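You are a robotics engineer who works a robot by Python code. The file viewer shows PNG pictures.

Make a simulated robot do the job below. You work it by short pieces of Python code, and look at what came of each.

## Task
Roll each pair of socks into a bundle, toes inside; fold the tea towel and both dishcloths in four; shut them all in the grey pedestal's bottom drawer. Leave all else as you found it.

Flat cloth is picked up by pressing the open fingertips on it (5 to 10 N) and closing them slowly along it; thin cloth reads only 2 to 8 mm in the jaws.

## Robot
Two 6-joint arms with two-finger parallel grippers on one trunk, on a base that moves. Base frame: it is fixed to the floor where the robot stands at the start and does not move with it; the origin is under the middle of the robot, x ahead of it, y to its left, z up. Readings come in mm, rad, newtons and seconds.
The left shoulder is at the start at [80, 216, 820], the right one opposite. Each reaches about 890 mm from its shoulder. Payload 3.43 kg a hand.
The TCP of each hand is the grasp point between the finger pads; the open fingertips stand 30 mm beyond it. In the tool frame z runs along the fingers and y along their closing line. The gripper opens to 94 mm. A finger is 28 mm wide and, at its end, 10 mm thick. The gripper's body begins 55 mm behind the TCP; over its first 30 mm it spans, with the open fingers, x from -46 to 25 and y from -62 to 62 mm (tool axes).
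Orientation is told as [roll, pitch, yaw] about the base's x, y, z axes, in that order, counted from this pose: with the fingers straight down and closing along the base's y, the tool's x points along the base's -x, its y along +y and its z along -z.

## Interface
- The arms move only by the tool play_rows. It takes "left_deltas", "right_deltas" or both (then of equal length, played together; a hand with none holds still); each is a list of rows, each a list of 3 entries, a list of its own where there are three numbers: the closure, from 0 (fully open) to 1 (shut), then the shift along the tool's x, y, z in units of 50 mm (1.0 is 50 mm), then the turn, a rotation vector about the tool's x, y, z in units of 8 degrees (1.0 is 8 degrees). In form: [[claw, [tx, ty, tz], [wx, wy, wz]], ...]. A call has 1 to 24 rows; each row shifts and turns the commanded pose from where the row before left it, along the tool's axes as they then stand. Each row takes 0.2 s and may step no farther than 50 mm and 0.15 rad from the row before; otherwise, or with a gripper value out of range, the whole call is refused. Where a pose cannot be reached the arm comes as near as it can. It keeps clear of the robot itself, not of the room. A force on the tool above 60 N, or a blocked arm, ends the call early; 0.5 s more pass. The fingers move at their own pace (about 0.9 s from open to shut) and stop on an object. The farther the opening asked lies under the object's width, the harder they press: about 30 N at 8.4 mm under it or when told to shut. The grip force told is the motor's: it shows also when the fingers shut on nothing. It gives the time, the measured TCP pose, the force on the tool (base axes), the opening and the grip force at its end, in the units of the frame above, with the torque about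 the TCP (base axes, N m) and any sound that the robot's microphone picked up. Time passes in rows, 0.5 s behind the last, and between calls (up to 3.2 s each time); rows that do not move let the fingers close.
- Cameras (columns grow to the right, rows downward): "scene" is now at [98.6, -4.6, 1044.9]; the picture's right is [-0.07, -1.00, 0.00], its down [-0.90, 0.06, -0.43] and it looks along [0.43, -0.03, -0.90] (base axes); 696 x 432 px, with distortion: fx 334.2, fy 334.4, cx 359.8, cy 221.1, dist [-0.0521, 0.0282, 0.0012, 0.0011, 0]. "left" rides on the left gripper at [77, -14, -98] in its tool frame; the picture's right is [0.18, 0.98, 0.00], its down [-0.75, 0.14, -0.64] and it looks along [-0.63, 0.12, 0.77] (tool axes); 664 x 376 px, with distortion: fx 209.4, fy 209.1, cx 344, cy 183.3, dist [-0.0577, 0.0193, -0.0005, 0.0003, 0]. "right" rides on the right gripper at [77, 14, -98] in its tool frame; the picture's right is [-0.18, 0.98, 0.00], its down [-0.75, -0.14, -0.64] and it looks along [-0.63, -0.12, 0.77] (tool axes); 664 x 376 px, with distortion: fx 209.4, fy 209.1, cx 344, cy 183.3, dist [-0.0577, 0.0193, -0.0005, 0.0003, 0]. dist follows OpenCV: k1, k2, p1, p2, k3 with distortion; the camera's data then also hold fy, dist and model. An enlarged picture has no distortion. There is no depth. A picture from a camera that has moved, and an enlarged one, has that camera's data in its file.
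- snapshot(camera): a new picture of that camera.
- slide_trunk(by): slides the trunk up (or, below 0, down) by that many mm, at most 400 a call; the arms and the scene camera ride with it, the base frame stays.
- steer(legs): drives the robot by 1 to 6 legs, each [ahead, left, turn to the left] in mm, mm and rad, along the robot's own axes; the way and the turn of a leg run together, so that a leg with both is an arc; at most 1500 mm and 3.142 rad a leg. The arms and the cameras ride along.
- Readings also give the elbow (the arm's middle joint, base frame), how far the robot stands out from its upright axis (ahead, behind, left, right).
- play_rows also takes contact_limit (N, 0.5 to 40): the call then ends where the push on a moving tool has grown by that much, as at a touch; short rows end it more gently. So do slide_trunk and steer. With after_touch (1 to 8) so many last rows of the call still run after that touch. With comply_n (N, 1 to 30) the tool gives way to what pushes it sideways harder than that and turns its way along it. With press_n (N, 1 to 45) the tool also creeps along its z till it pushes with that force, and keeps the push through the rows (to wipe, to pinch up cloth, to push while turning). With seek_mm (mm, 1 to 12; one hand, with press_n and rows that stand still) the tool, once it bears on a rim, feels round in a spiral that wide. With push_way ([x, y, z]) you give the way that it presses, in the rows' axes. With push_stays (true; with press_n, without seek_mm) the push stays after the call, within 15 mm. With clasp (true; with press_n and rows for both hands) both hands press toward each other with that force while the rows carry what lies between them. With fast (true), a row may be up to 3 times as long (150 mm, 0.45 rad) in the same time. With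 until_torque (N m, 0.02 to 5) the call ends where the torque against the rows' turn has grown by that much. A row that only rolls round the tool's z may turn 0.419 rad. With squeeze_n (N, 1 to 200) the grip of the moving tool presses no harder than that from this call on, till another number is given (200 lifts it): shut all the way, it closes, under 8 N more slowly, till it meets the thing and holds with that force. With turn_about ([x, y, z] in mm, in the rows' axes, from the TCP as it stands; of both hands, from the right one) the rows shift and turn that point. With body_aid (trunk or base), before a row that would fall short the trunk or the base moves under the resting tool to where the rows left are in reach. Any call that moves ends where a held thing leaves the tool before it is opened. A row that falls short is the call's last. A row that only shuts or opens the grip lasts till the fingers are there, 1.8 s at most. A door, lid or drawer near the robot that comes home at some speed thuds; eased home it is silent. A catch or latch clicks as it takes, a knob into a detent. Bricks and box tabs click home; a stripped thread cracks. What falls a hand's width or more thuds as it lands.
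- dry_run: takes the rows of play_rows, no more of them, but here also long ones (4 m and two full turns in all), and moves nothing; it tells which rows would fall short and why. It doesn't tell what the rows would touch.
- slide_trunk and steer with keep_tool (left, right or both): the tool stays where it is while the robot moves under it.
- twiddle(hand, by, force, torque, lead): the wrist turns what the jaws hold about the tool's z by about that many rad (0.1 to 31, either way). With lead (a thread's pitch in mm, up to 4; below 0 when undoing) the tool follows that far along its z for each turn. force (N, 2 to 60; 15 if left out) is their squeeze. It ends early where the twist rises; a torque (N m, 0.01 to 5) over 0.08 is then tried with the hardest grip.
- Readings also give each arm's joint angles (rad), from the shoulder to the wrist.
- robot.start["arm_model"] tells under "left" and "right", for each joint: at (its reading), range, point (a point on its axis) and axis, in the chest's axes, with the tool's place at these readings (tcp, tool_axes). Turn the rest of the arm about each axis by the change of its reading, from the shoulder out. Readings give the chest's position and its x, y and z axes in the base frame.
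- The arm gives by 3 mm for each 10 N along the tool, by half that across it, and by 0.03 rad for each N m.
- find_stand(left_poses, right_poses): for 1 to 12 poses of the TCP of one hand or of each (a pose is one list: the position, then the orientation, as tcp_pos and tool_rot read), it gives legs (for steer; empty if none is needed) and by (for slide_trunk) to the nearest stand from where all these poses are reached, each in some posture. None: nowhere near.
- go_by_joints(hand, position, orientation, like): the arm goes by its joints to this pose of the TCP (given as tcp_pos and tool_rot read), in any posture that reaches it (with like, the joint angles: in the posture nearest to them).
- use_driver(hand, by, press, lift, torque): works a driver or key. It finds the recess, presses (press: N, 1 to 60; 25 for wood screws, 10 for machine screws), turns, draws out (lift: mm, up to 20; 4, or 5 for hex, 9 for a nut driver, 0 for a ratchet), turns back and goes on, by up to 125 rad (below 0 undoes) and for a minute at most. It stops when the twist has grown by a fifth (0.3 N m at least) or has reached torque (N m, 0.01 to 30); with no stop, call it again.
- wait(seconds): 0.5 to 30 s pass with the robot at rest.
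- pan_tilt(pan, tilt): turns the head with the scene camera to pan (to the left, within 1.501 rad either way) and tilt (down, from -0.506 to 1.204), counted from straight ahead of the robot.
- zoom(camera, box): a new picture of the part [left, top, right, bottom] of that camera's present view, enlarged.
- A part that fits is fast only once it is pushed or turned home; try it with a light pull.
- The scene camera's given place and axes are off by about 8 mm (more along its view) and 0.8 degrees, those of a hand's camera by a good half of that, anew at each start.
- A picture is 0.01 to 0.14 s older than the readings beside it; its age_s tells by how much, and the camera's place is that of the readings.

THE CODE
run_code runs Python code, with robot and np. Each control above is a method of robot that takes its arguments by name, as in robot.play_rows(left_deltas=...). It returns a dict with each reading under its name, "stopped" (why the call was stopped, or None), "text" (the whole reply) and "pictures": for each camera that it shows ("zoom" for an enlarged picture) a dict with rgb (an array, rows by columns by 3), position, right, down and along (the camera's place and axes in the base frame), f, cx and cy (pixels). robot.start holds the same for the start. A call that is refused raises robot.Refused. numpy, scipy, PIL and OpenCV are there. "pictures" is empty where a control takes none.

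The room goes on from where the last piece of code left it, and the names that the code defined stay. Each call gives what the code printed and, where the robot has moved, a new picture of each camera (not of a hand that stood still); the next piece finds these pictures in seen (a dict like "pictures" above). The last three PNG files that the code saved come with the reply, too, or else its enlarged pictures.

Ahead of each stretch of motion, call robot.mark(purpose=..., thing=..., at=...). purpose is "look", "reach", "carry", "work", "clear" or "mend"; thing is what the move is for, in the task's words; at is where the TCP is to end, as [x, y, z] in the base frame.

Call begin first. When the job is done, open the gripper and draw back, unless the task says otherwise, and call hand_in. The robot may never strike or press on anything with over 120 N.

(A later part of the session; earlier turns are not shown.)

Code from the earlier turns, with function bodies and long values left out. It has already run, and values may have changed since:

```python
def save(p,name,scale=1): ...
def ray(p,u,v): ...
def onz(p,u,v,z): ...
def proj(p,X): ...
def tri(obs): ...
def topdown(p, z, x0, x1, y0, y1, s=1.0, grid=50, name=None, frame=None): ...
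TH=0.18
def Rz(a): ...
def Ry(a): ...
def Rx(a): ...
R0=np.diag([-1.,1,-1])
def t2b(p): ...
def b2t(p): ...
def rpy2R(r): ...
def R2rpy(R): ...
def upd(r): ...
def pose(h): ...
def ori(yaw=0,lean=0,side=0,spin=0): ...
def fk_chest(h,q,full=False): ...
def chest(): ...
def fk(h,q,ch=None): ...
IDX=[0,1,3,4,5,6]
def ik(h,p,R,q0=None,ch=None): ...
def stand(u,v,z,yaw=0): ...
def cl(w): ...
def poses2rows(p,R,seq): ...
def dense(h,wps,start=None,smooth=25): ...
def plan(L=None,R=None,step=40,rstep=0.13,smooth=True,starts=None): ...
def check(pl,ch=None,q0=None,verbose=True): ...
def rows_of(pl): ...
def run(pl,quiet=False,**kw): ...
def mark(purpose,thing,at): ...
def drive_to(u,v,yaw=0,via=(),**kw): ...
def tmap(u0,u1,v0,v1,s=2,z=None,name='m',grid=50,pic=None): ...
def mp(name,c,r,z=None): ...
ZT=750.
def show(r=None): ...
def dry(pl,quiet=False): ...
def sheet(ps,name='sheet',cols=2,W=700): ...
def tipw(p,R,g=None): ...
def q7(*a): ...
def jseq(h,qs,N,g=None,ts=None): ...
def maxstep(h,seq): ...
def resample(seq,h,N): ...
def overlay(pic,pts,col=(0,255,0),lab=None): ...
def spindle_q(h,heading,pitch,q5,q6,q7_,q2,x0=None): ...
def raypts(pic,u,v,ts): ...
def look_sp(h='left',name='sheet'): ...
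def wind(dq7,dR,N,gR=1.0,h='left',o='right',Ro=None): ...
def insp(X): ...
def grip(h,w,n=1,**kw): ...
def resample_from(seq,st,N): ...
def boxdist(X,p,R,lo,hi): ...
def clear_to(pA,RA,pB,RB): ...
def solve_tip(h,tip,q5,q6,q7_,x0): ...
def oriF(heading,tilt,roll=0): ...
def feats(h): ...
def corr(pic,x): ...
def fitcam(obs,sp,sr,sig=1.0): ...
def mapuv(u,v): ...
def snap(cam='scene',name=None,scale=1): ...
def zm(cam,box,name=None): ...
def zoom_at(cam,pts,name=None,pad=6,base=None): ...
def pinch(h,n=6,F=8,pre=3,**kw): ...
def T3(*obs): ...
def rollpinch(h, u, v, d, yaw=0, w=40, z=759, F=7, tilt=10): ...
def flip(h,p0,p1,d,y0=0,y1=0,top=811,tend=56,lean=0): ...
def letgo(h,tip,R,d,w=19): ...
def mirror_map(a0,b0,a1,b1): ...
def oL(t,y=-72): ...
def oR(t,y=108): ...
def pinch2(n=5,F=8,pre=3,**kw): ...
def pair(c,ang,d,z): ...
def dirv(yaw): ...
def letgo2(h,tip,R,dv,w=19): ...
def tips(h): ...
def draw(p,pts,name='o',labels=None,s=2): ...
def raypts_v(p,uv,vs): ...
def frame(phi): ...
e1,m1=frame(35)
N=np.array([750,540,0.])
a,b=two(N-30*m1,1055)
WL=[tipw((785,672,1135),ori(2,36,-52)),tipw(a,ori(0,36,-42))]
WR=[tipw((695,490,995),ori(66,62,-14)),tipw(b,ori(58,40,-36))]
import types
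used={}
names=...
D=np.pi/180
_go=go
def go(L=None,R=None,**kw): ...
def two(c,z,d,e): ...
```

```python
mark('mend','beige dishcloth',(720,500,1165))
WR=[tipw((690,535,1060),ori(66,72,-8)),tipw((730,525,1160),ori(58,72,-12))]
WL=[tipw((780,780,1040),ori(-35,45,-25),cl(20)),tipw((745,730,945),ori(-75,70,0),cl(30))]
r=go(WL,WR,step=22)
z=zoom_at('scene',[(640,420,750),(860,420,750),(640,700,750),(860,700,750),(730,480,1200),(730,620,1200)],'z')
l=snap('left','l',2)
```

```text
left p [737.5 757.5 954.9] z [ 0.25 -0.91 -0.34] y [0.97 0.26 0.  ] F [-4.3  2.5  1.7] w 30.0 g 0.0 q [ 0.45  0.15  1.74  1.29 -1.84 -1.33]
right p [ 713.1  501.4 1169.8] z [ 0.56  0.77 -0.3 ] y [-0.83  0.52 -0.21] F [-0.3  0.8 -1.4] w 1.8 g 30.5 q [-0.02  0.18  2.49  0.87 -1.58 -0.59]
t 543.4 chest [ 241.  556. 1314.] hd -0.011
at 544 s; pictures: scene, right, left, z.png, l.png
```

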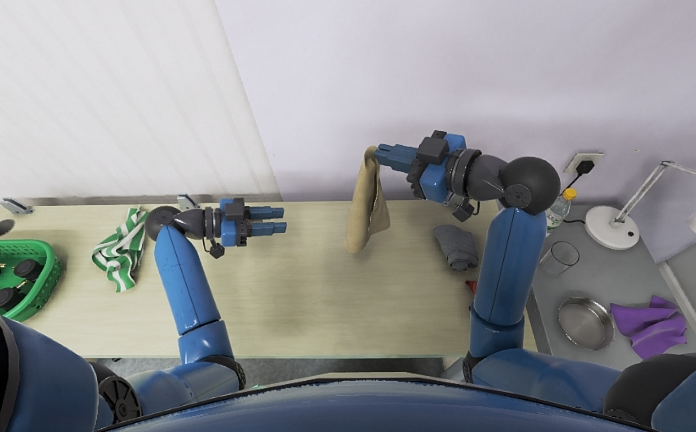

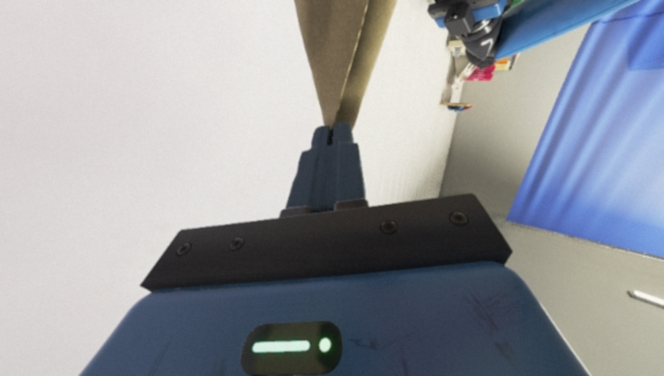

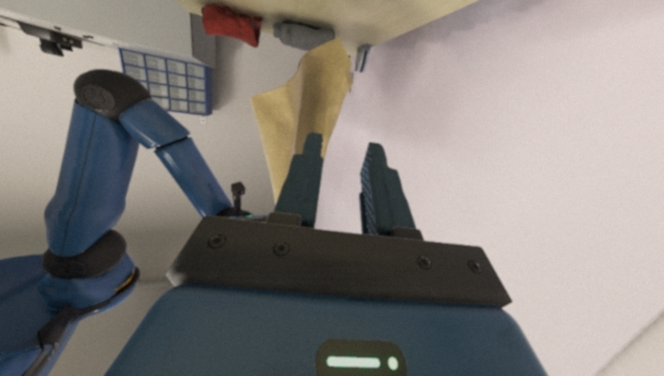

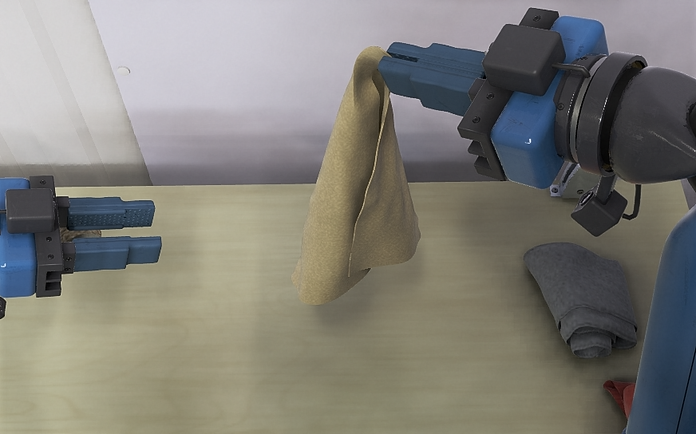

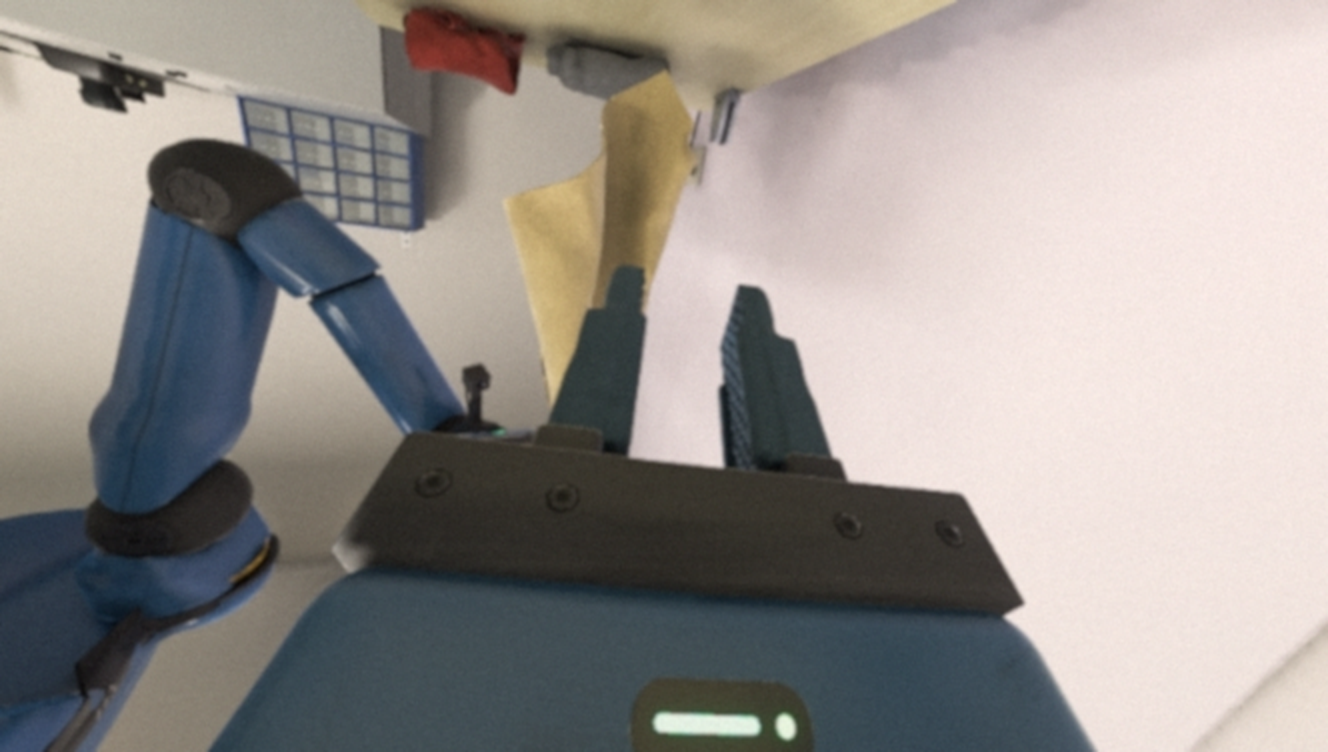

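```python
z=zoom_at('scene',[(640,470,900),(780,470,900),(640,620,900),(780,620,900),(730,520,1100)],'z')
l=zm('left',[230,20,380,170],'l')
```

```text
at 548 s; pictures: z.png, l.png
```

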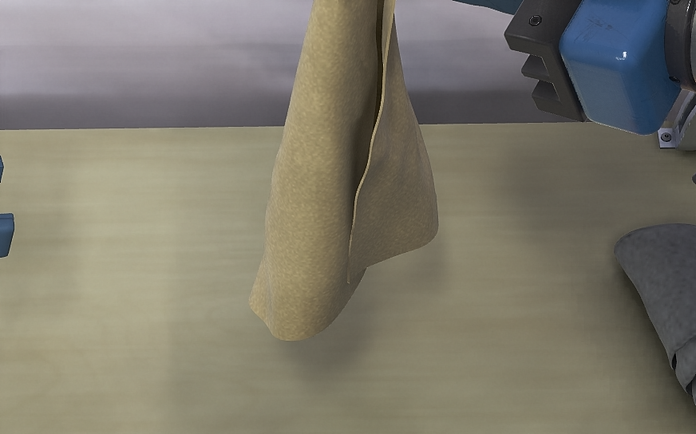

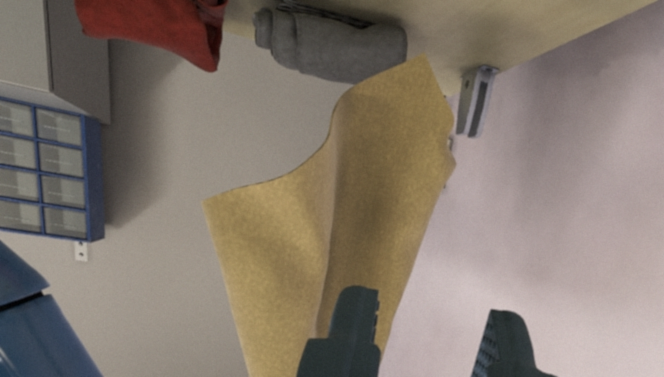

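```python
def TT(*obs):
    X=tri(list(obs)); return b2t(X[0]), max(X[1])
def match(pa,uv,pb,poly):
    poly=np.array(poly,float); best=None
    for i in range(len(poly)-1):
        for f in np.linspace(0,1,25):
            q=poly[i]*(1-f)+poly[i+1]*f; X=tri([(pa,*uv),(pb,*q)])
            if best is None or X[1][0]<best[1]: best=(b2t(X[0]),X[1][0],q)
    return best
Cn,err=TT((z,348,284),(l,203,202)); HR=tips('right'); print(Cn,err,np.linalg.norm(Cn-HR),HR)
print(match(l,(250,185),z,[(348,284),(367,267),(430,241),(438,225)]))
print(match(l,(290,174),z,[(348,284),(367,267),(430,241),(438,225)]))
print(match(l,(218,262),z,[(348,284),(352,225),(368,165),(381,105)]))
```

```text
[683.445 544.735 930.968] 13.0 235.36308722075879 [ 729.915  524.595 1160.817]
(array([700.952, 543.794, 914.479]), 6.2, array([348., 284.]))
(array([716.421, 542.581, 901.658]), 0.0, array([349.583, 282.583]))
(array([682.032, 544.454, 955.963]), 1.7, array([348., 284.]))
at 548 s; pictures: none, as the robot has not moved
```

```python
z=zoom_at('scene',[(640,470,900),(780,470,900),(640,620,900),(780,620,900),(730,520,1100)])
l=zm('left',[230,20,380,170],'l')
vs=[620,600,580,560,540,520,500]
P=raypts_v(l,(203,202),vs); print(np.round(P),[round(np.linalg.norm(p-HR)) for p in P])
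draw(z,P,'o',vs,s=2)
```

```text
[[677. 620. 922.]
 [676. 600. 923.]
 [675. 580. 923.]
 [673. 560. 924.]
 [672. 540. 925.]
 [670. 520. 925.]
 [669. 500. 926.]] [262, 255, 250, 246, 244, 243, 244]
at 548 s; pictures: l.png, o.png
```

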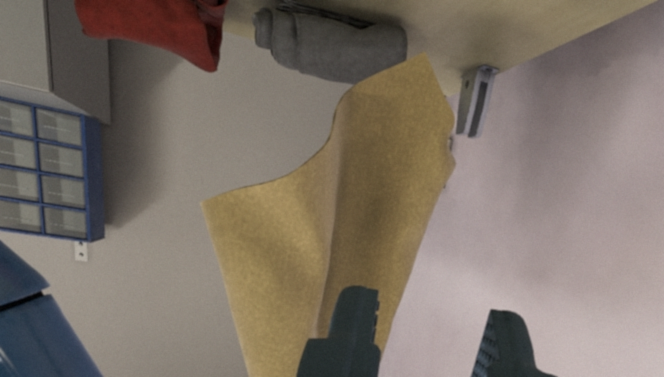

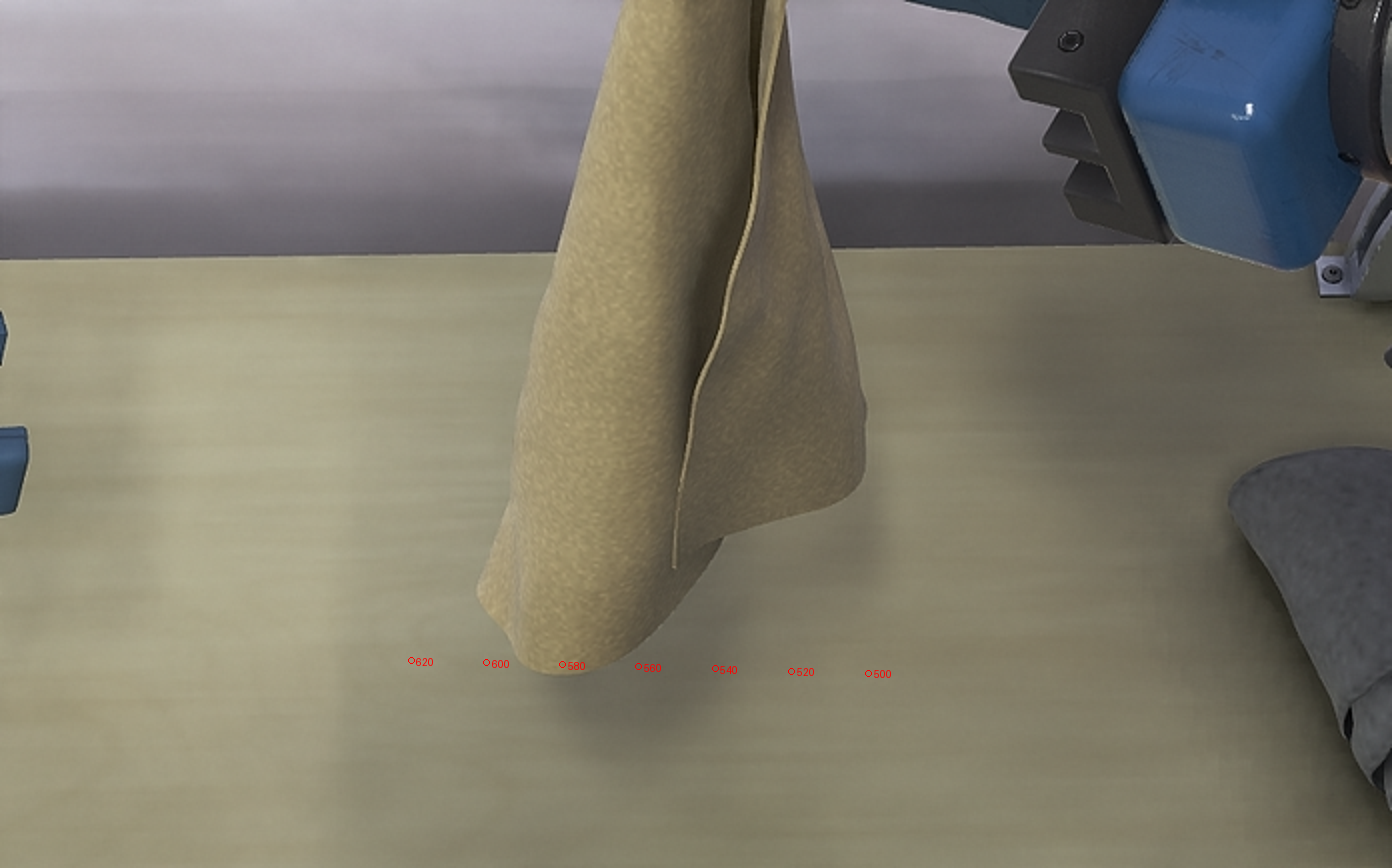

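```python
mark('work','beige dishcloth',(690,765,800))
WR=[tipw((700,400,1145),ori(60,72,-8)),tipw((690,368,1122),ori(62,70,-4))]
WL=[tipw((770,830,930),ori(-65,45,0),cl(30)),tipw((790,960,880),ori(-55,20,0),cl(30))]
r=go(WL,WR,step=26,quiet=True)
WR=[tipw((690,395,1092),ori(65,66,0)),tipw((690,490,1005),ori(68,52,0)),tipw((690,600,905),ori(70,30,0)),tipw((690,700,820),ori(70,8,0)),tipw((690,760,768),ori(70,-5,0))]
r=go(R=WR,step=26)
z=zoom_at('scene',[(490,360,750),(900,360,750),(490,800,750),(900,800,750)],'z')
sheet([snap('left'),snap('right')],'l')
```

```text
left p [784.9 967.9 909.8] z [ 0.19 -0.28 -0.94] y [ 0.82  0.57 -0.  ] F [-0.1  0.9  1. ] w 30.0 g 0.0 q [ 0.55  0.45  1.56  0.38 -1.96 -1.35]
right p [691.5 763.4 799.5] z [-0.03 -0.08 -1.  ] y [-0.94  0.35 -0.  ] F [ 0.2  0.3 -0.5] w 1.8 g 30.1 q [-0.87  0.72  0.76 -0.03 -1.57 -0.35]
t 555.7 chest [ 241.  555. 1314.] hd -0.011
cell 664 376 [(664, 376), (664, 376)]
at 556 s; pictures: scene, right, left, z.png, l.png
```

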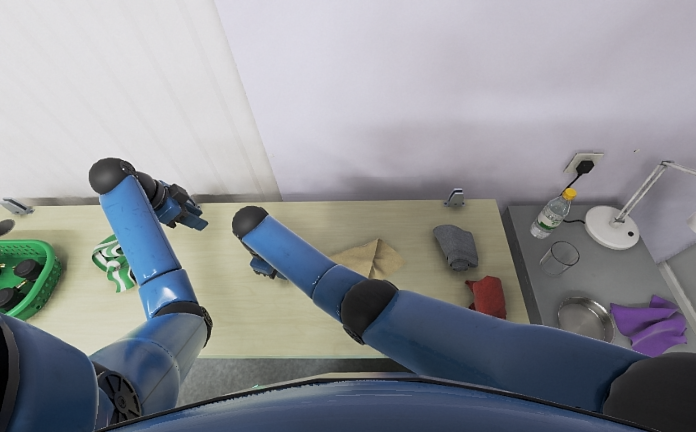

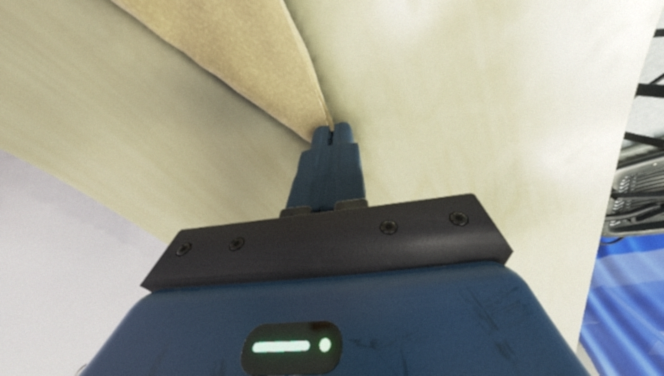

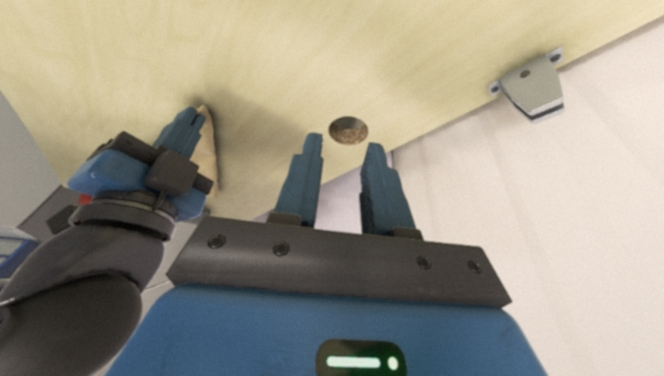

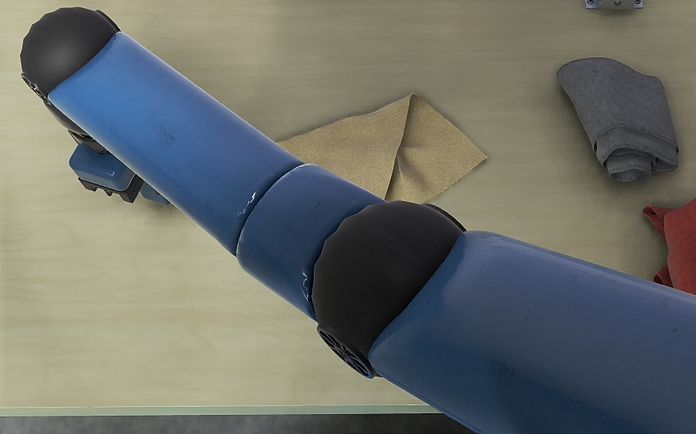

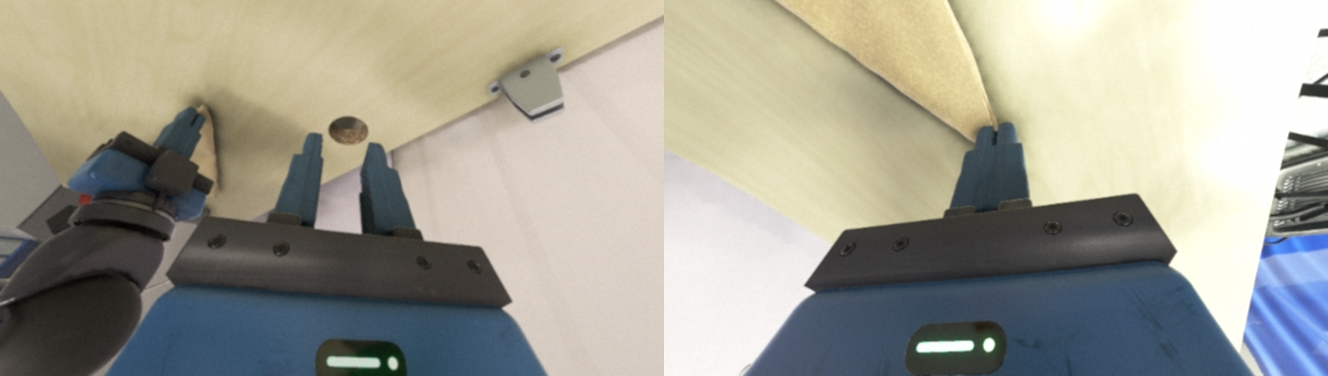

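```python
R=ori(70,-5,0)
mark('clear','beige dishcloth',(690,450,890))
r=go(R=[tipw((690,760,768),R,cl(10)),tipw((690,761,769),R,cl(18)),tipw((690,763,772),R,cl(18))],step=10,quiet=True,smooth=False)
r=go(R=[tipw((690,765,810),ori(70,0,0),cl(24)),tipw((700,600,850),ori(60,8,-6),cl(30)),tipw((700,400,865),ori(45,18,-6),cl(30))],step=36)
z=zoom_at('scene',[(560,380,750),(820,380,750),(560,800,750),(820,800,750)],'z')
tmap(560,820,380,800,3,name='m',pic=z,grid=20,z=756)
```

```text
left p [785.2 968.6 909.3] z [ 0.19 -0.28 -0.94] y [ 0.82  0.57 -0.  ] F [-0.2 -0.3  0.7] w 30.0 g 0.1 q [ 0.55  0.45  1.56  0.38 -1.96 -1.35]
right p [693.4 395.4 892.2] z [ 0.28  0.15 -0.95] y [-0.71  0.7  -0.1 ] F [-1.1  0.1  0.4] w 29.8 g 0.1 q [-0.08 -0.02  2.15  0.14 -1.82 -0.68]
t 559.5 chest [ 241.  556. 1314.] hd -0.011
at 560 s; pictures: scene, right, z.png, m.png
```

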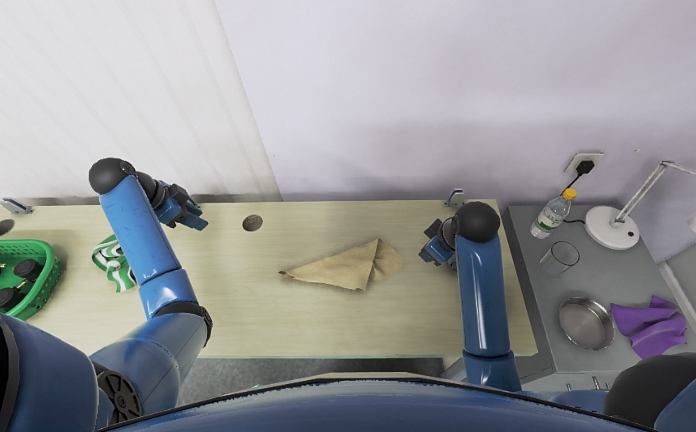

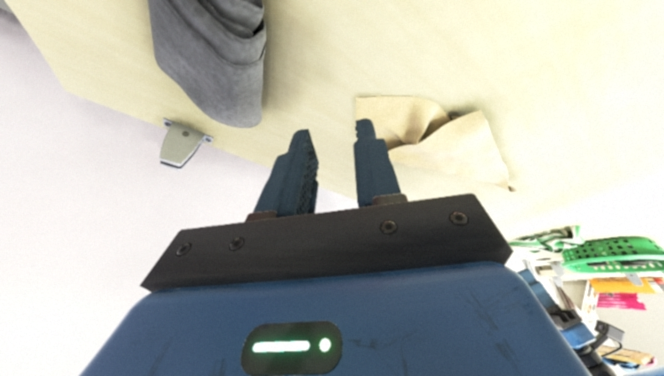

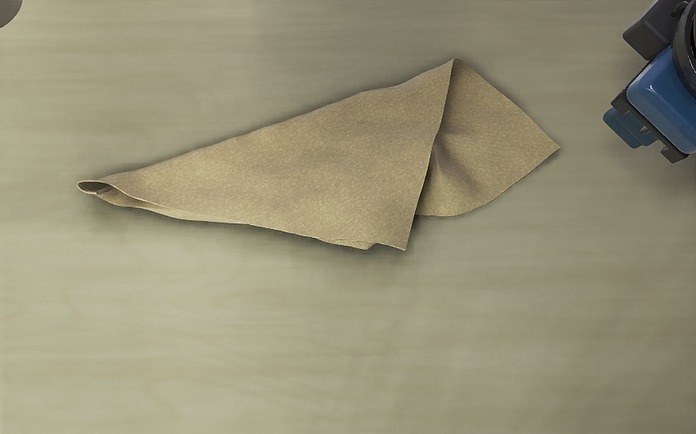

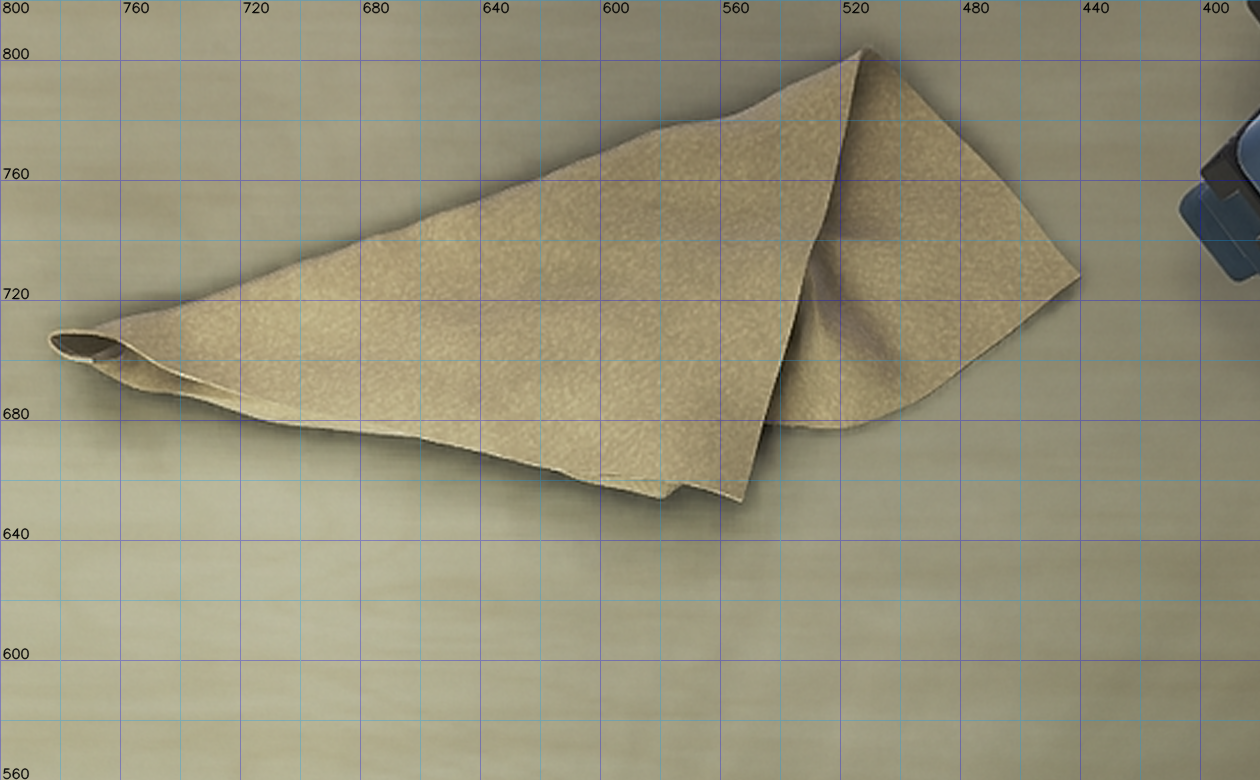

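```python
mark('reach','beige dishcloth',(650,556,830))
WL=[tipw((740,780,850),ori(-45,12,-4),cl(24)),tipw((665,610,822),ori(-10,2,-6),cl(22)),tipw((652,556,795),ori(25,0,-4),cl(22))]
r=go(L=WL,step=32)
l=zm('left',[220,20,480,200],'l')
rr=zm('right',[330,70,530,210],'r')
tmap(620,720,510,610,8,name='m',pic=l,grid=10,z=758)
```

```text
left p [651.  557.6 823.1] z [ 0.03 -0.06 -1.  ] y [-0.43  0.9  -0.06] F [-1.8  1.3  1.5] w 21.0 g 0.0 q [-0.55  0.09  1.83  0.04 -1.86  1.01]
right p [693.3 395.4 892.2] z [ 0.28  0.15 -0.95] y [-0.71  0.7  -0.1 ] F [ 0.3 -0.9 -0.1] w 29.8 g 0.1 q [-0.09 -0.02  2.15  0.14 -1.82 -0.67]
t 563.5 chest [ 241.  556. 1314.] hd -0.011
at 563 s; pictures: scene, left, l.png, r.png, m.png
```

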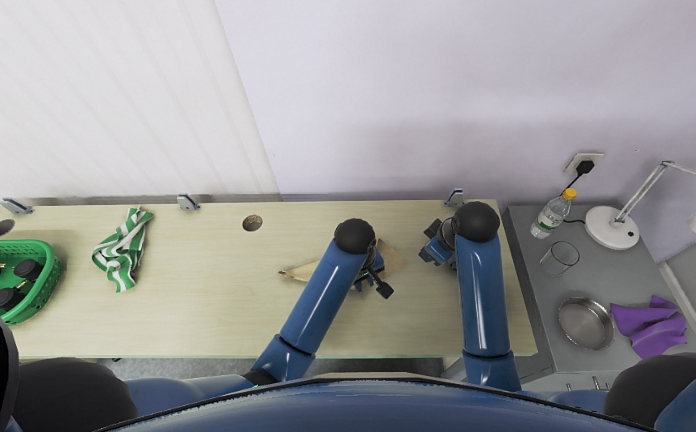

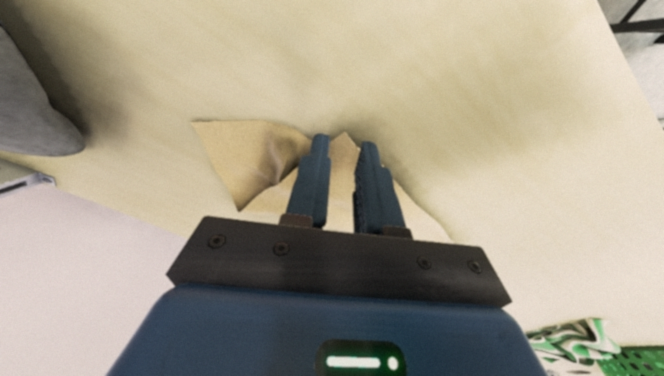

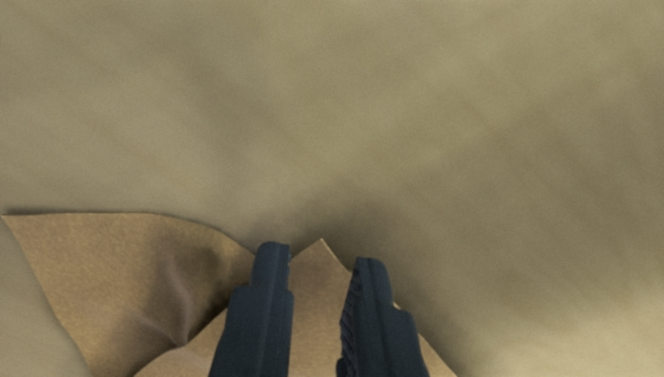

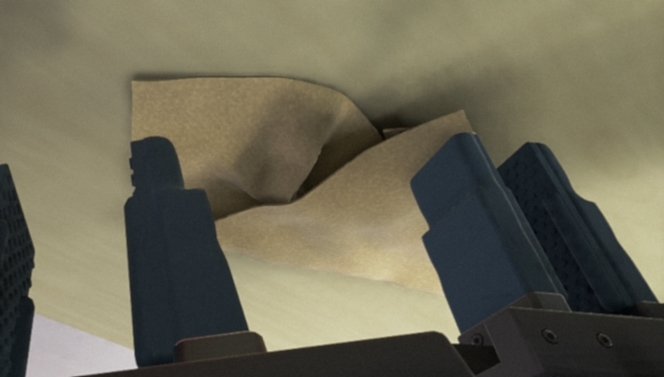

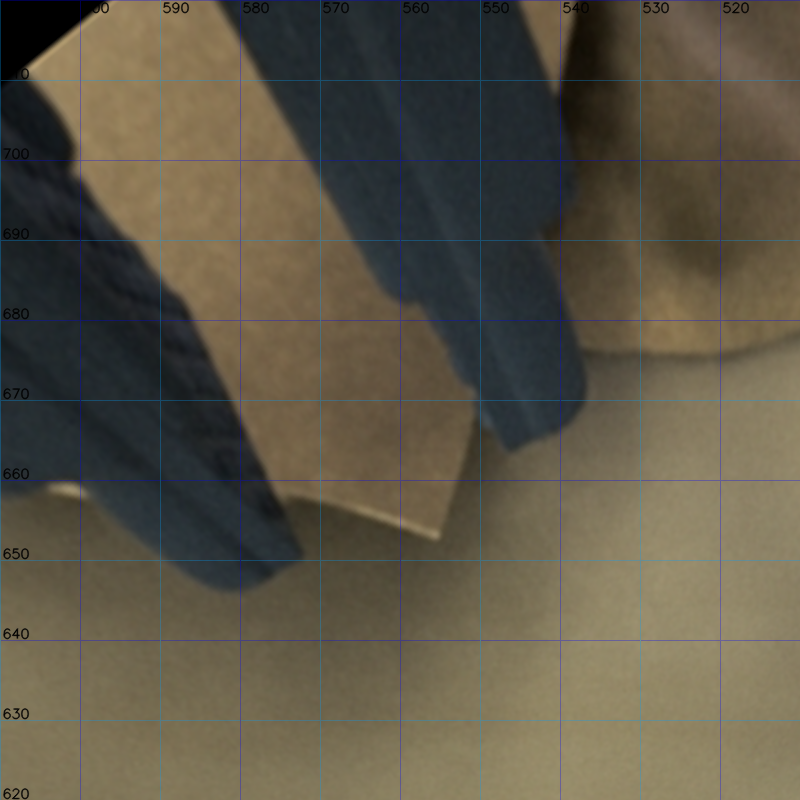

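```python
print(TT((l,322,238),(rr,464,110)), TT((l,322,238),(z,405,251)), TT((rr,464,110),(z,405,251)))
print(b2t(onz(rr,384,129,753)), b2t(onz(rr,133,79,752)), TT((rr,133,79),(z,561,149)))
print(match(rr,(430,121),z,[(405,251),(416,205),(430,160)]), match(rr,(385,139),z,[(405,251),(416,205),(430,160)]))
r2=zm('right',[420,80,490,140],'r')
```

```text
(array([649.449, 553.597, 767.753]), 0.9) (array([646.295, 552.4  , 771.719]), 0.5) (array([648.679, 552.67 , 768.391]), 1.5)
[680.597 551.515 753.   ] [730.189 439.796 752.   ] (array([728.107, 438.746, 754.212]), 0.7)
(array([661.492, 549.032, 767.167]), 0.3, array([409.583, 231.833])) (array([679.018, 544.802, 765.353]), 0.3, array([415.083, 208.833]))
at 563 s; pictures: r.png
```

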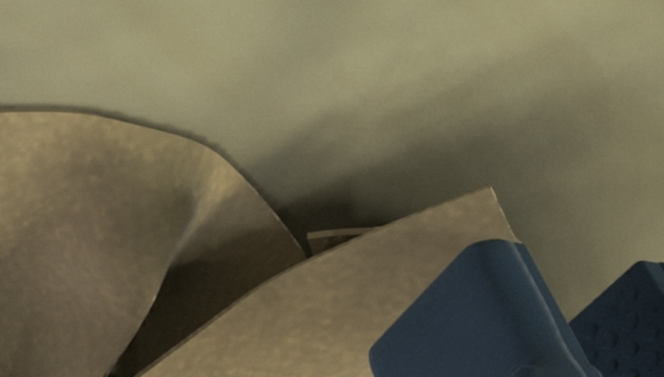

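```python
R=ori(31,0,0)
r=go(L=[tipw((653.5,553,775),R,cl(18)),tipw((653.5,553,753),R,cl(18))],step=11,quiet=True)
l0=zm('left',[260,60,440,190])
mark('work','beige dishcloth',(653,553,781))
ok=pinch('left',n=3,F=8,pre=3)
sheet([l0,zm('left',[260,60,440,190]),zm('right',[330,70,530,210])],'l')
```

```text
pinch left [653.6 553.1 782.5] w 0.0 g 16.0 F [0.6 1.5 8.9] 
cell 664 377 [(664, 377), (664, 377), (664, 377)]
at 572 s; pictures: scene, left, l.png
```

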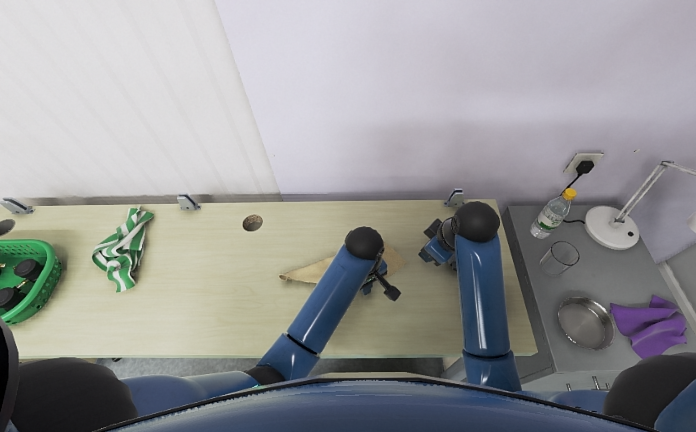

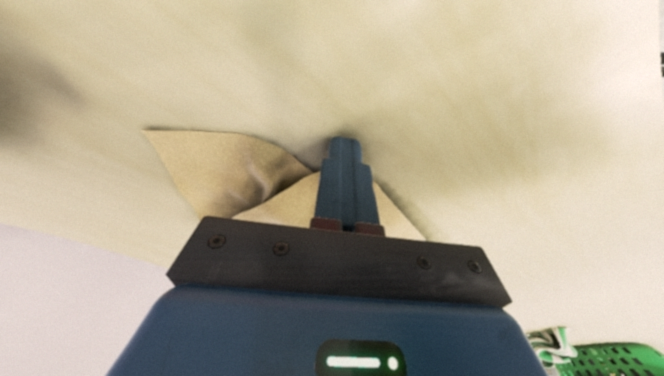

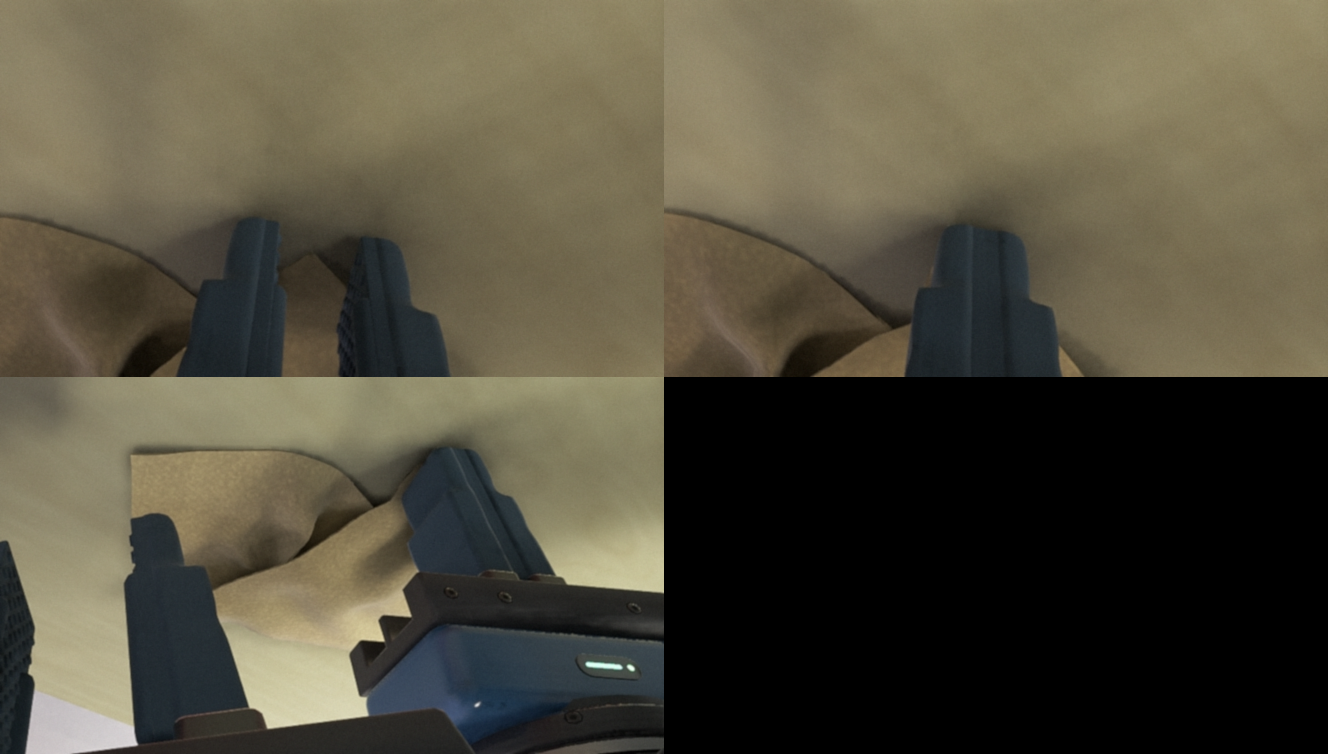

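```python
mark('mend','beige dishcloth',(596,560,800))
W=[tipw((652,553,772),ori(34,0,-3),cl(6)),tipw((635,554,790),ori(55,0,-26),cl(14)),tipw((620,554,780),ori(76,0,-54),cl(16))]
r=go(L=W,step=16)
l=zm('left',[240,40,460,200],'l')
z=zoom_at('scene',[(600,490,750),(720,490,750),(600,620,750),(720,620,750)],'z')
rr=zm('right',[380,60,560,190],'r')
```

```text
left p [595.4 559.7 794.4] z [ 0.78 -0.2  -0.59] y [-0.57  0.14 -0.81] F [-1.2  0.3  1.7] w 16.9 g 0.0 q [-0.98 -0.41  1.94 -0.77 -0.9   2.62]
right p [693.3 395.4 892.3] z [ 0.28  0.15 -0.95] y [-0.71  0.7  -0.1 ] F [ 0.2 -1.   1. ] w 29.8 g 0.0 q [-0.09 -0.02  2.15  0.14 -1.82 -0.67]
t 574.3 chest [ 241.  556. 1314.] hd -0.011
at 574 s; pictures: scene, left, l.png, z.png, r.png
```

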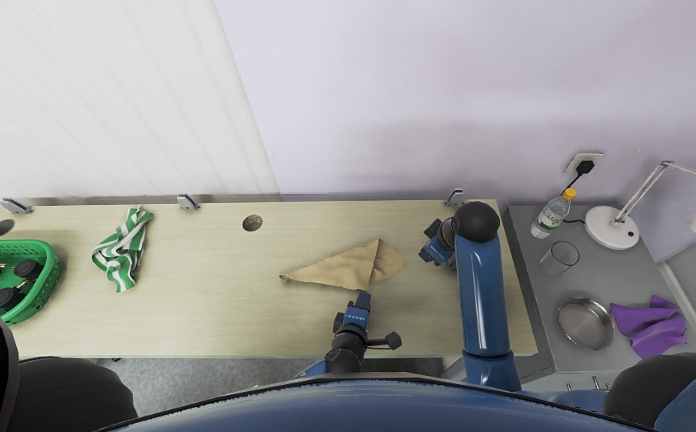

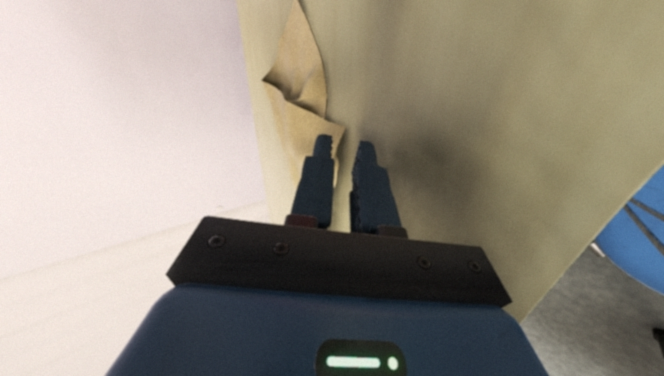

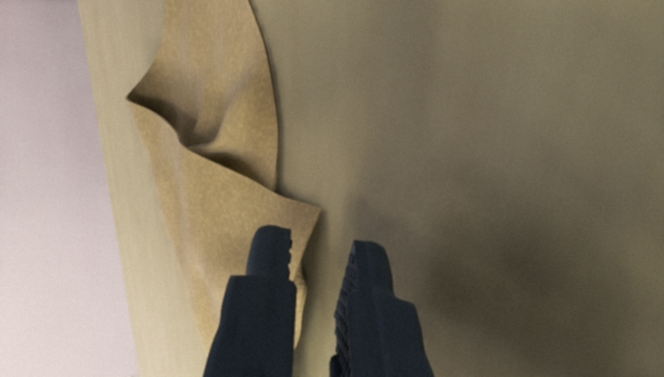

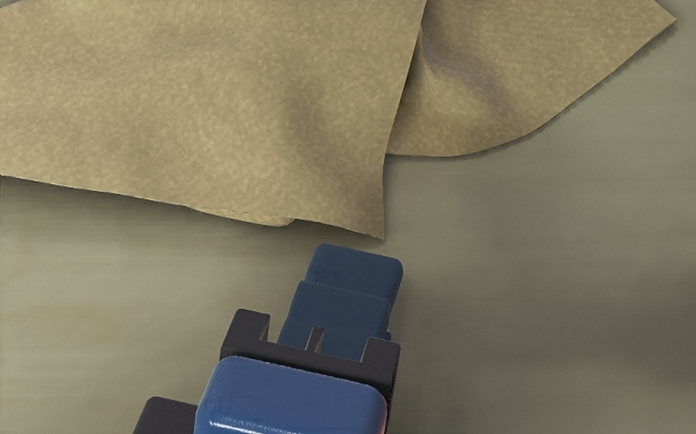

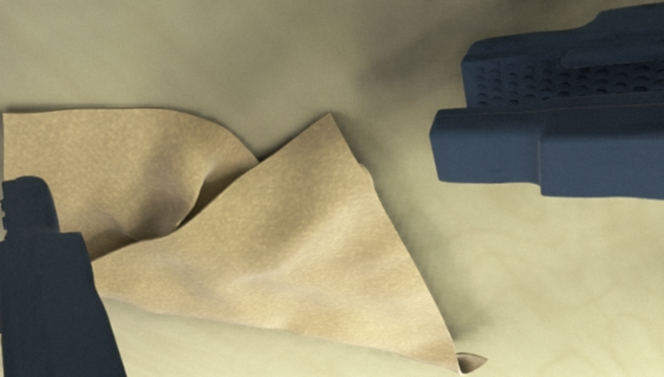

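```python
print(TT((l,321,208),(rr,331,113),(z,384,240)))
print(match(l,(290,198),z,[(384,240),(383,190),(386,150),(400,100)]))
print(match(l,(306,245),z,[(384,240),(330,222),(295,219),(240,213)]),match(l,(302,265),z,[(384,240),(330,222),(295,219),(240,213)]))
tmap(620,740,420,620,6,name='m',pic=z,grid=10,z=754)
```

```text
(array([650.621, 543.936, 752.363]), 1.6)
(array([663.393, 543.002, 757.279]), 0.0, array([383.083, 194.167]))
(array([653.359, 558.745, 756.574]), 0.0, array([336.75, 224.25])) (array([654.462, 566.87 , 757.467]), 0.0, array([312.5, 220.5]))
at 574 s; pictures: m.png
```

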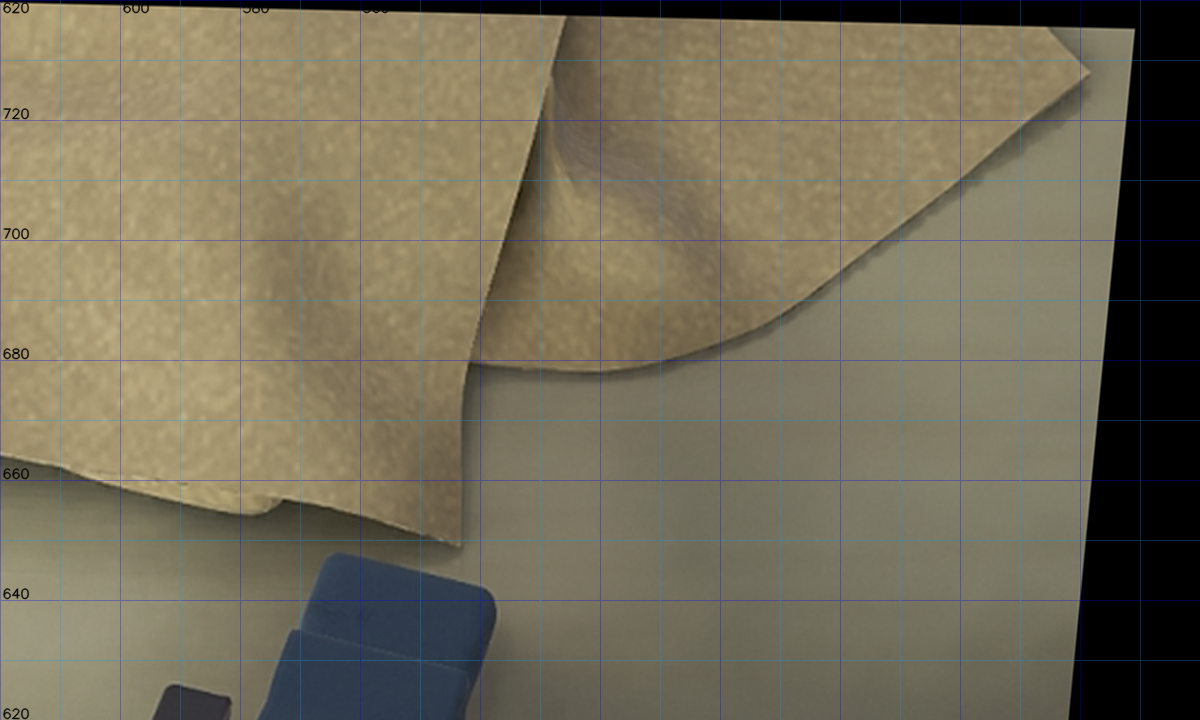

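```python
mark('reach','beige dishcloth',(721,464,782))
R=ori(40,0,0)
r=go(R=[tipw((715,450,815),ori(41,6,-2),cl(28)),tipw((721.5,464,778),R,cl(28)),tipw((721.5,464,753),R,cl(28))],step=22,quiet=True)
r0=zm('right',[240,40,440,190])
mark('work','beige dishcloth',(721,464,782))
ok=pinch('right',n=5,F=8,pre=3)
sheet([r0,zm('right',[240,40,440,190])],'l')
```

```text
pinch right [722.  463.9 781.5] w 0.0 g 23.4 F [ 0.  -0.3  7.3] 
cell 664 377 [(664, 377), (664, 377)]
at 580 s; pictures: scene, right, l.png
```

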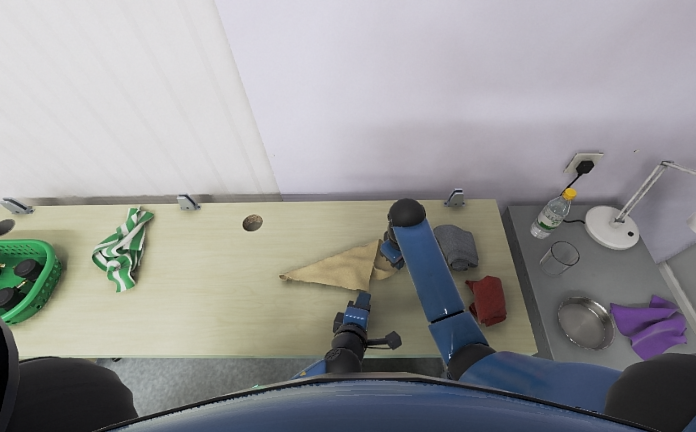

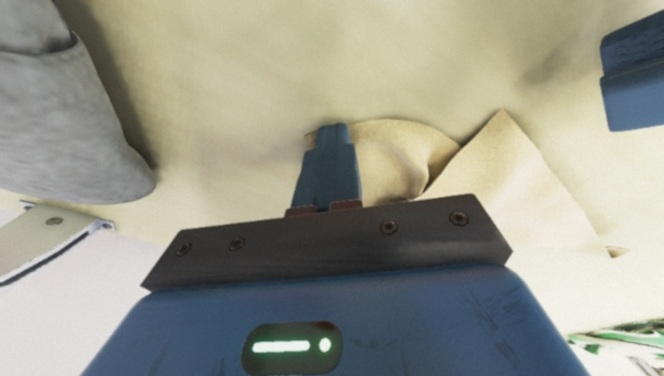

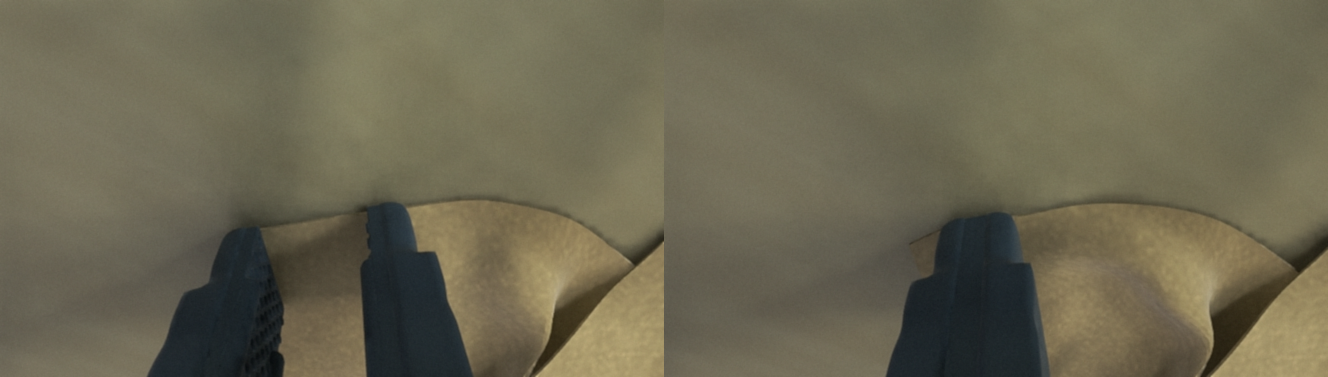

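```python
mark('mend','beige dishcloth',(720,466,782))
R=ori(40,0,1.5); c=np.array([720,466.5,0])
r=go(R=[tipw(c+[0,0,760],R,1.0),tipw(c+[0,0,764],R,cl(30)),tipw(c+[0,0,764],R,cl(56)),tipw(c+[0,0,762],R,cl(56)),tipw(c+[0,0,753],R,cl(56))],step=12,quiet=True,smooth=False)
r0=zm('right',[220,40,460,190])
ok=pinch('right',n=9,F=9,pre=3)
sheet([r0,zm('right',[220,40,460,190])],'l')
```

```text
pinch right [720.3 466.3 781.3] w 2.7 g 29.5 F [1.1 2.  9.1] 
cell 664 377 [(664, 377), (664, 377)]
at 585 s; pictures: scene, l.png
```

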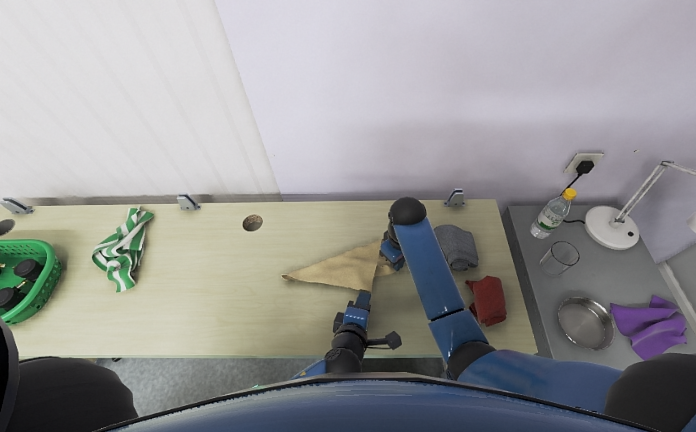

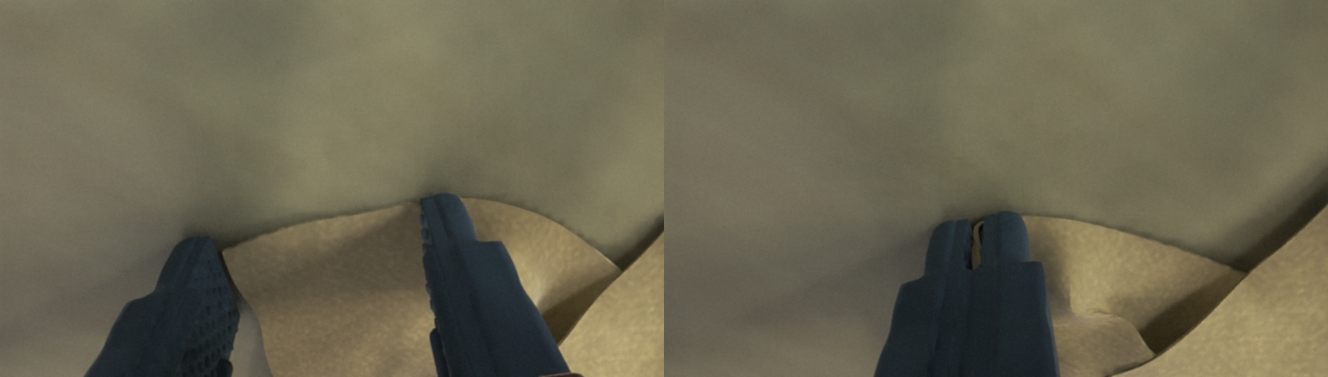

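```python
mark('work','beige dishcloth',(725,470,885))
r=go(R=[tipw((722,472,800),ori(42,4,2)),tipw((728,485,860),ori(48,16,4))],step=16)
l=zm('left',[180,0,460,200],'l')
z=zoom_at('scene',[(600,440,750),(780,440,750),(600,640,750),(780,640,750),(730,470,880)],'z')
```

```text
left p [595.9 560.  794.2] z [ 0.78 -0.2  -0.59] y [-0.57  0.14 -0.81] F [-2.3 -0.4  1.8] w 16.9 g 0.1 q [-0.98 -0.41  1.94 -0.77 -0.9   2.61]
right p [724.1 477.1 886. ] z [ 0.13  0.24 -0.96] y [-0.74  0.67  0.07] F [-1.1  1.4 -1.1] w 2.7 g 29.7 q [-0.24  0.15  1.92  0.22 -1.88 -0.51]
t 587.1 chest [ 241.  556. 1314.] hd -0.011
at 587 s; pictures: scene, right, l.png, z.png
```

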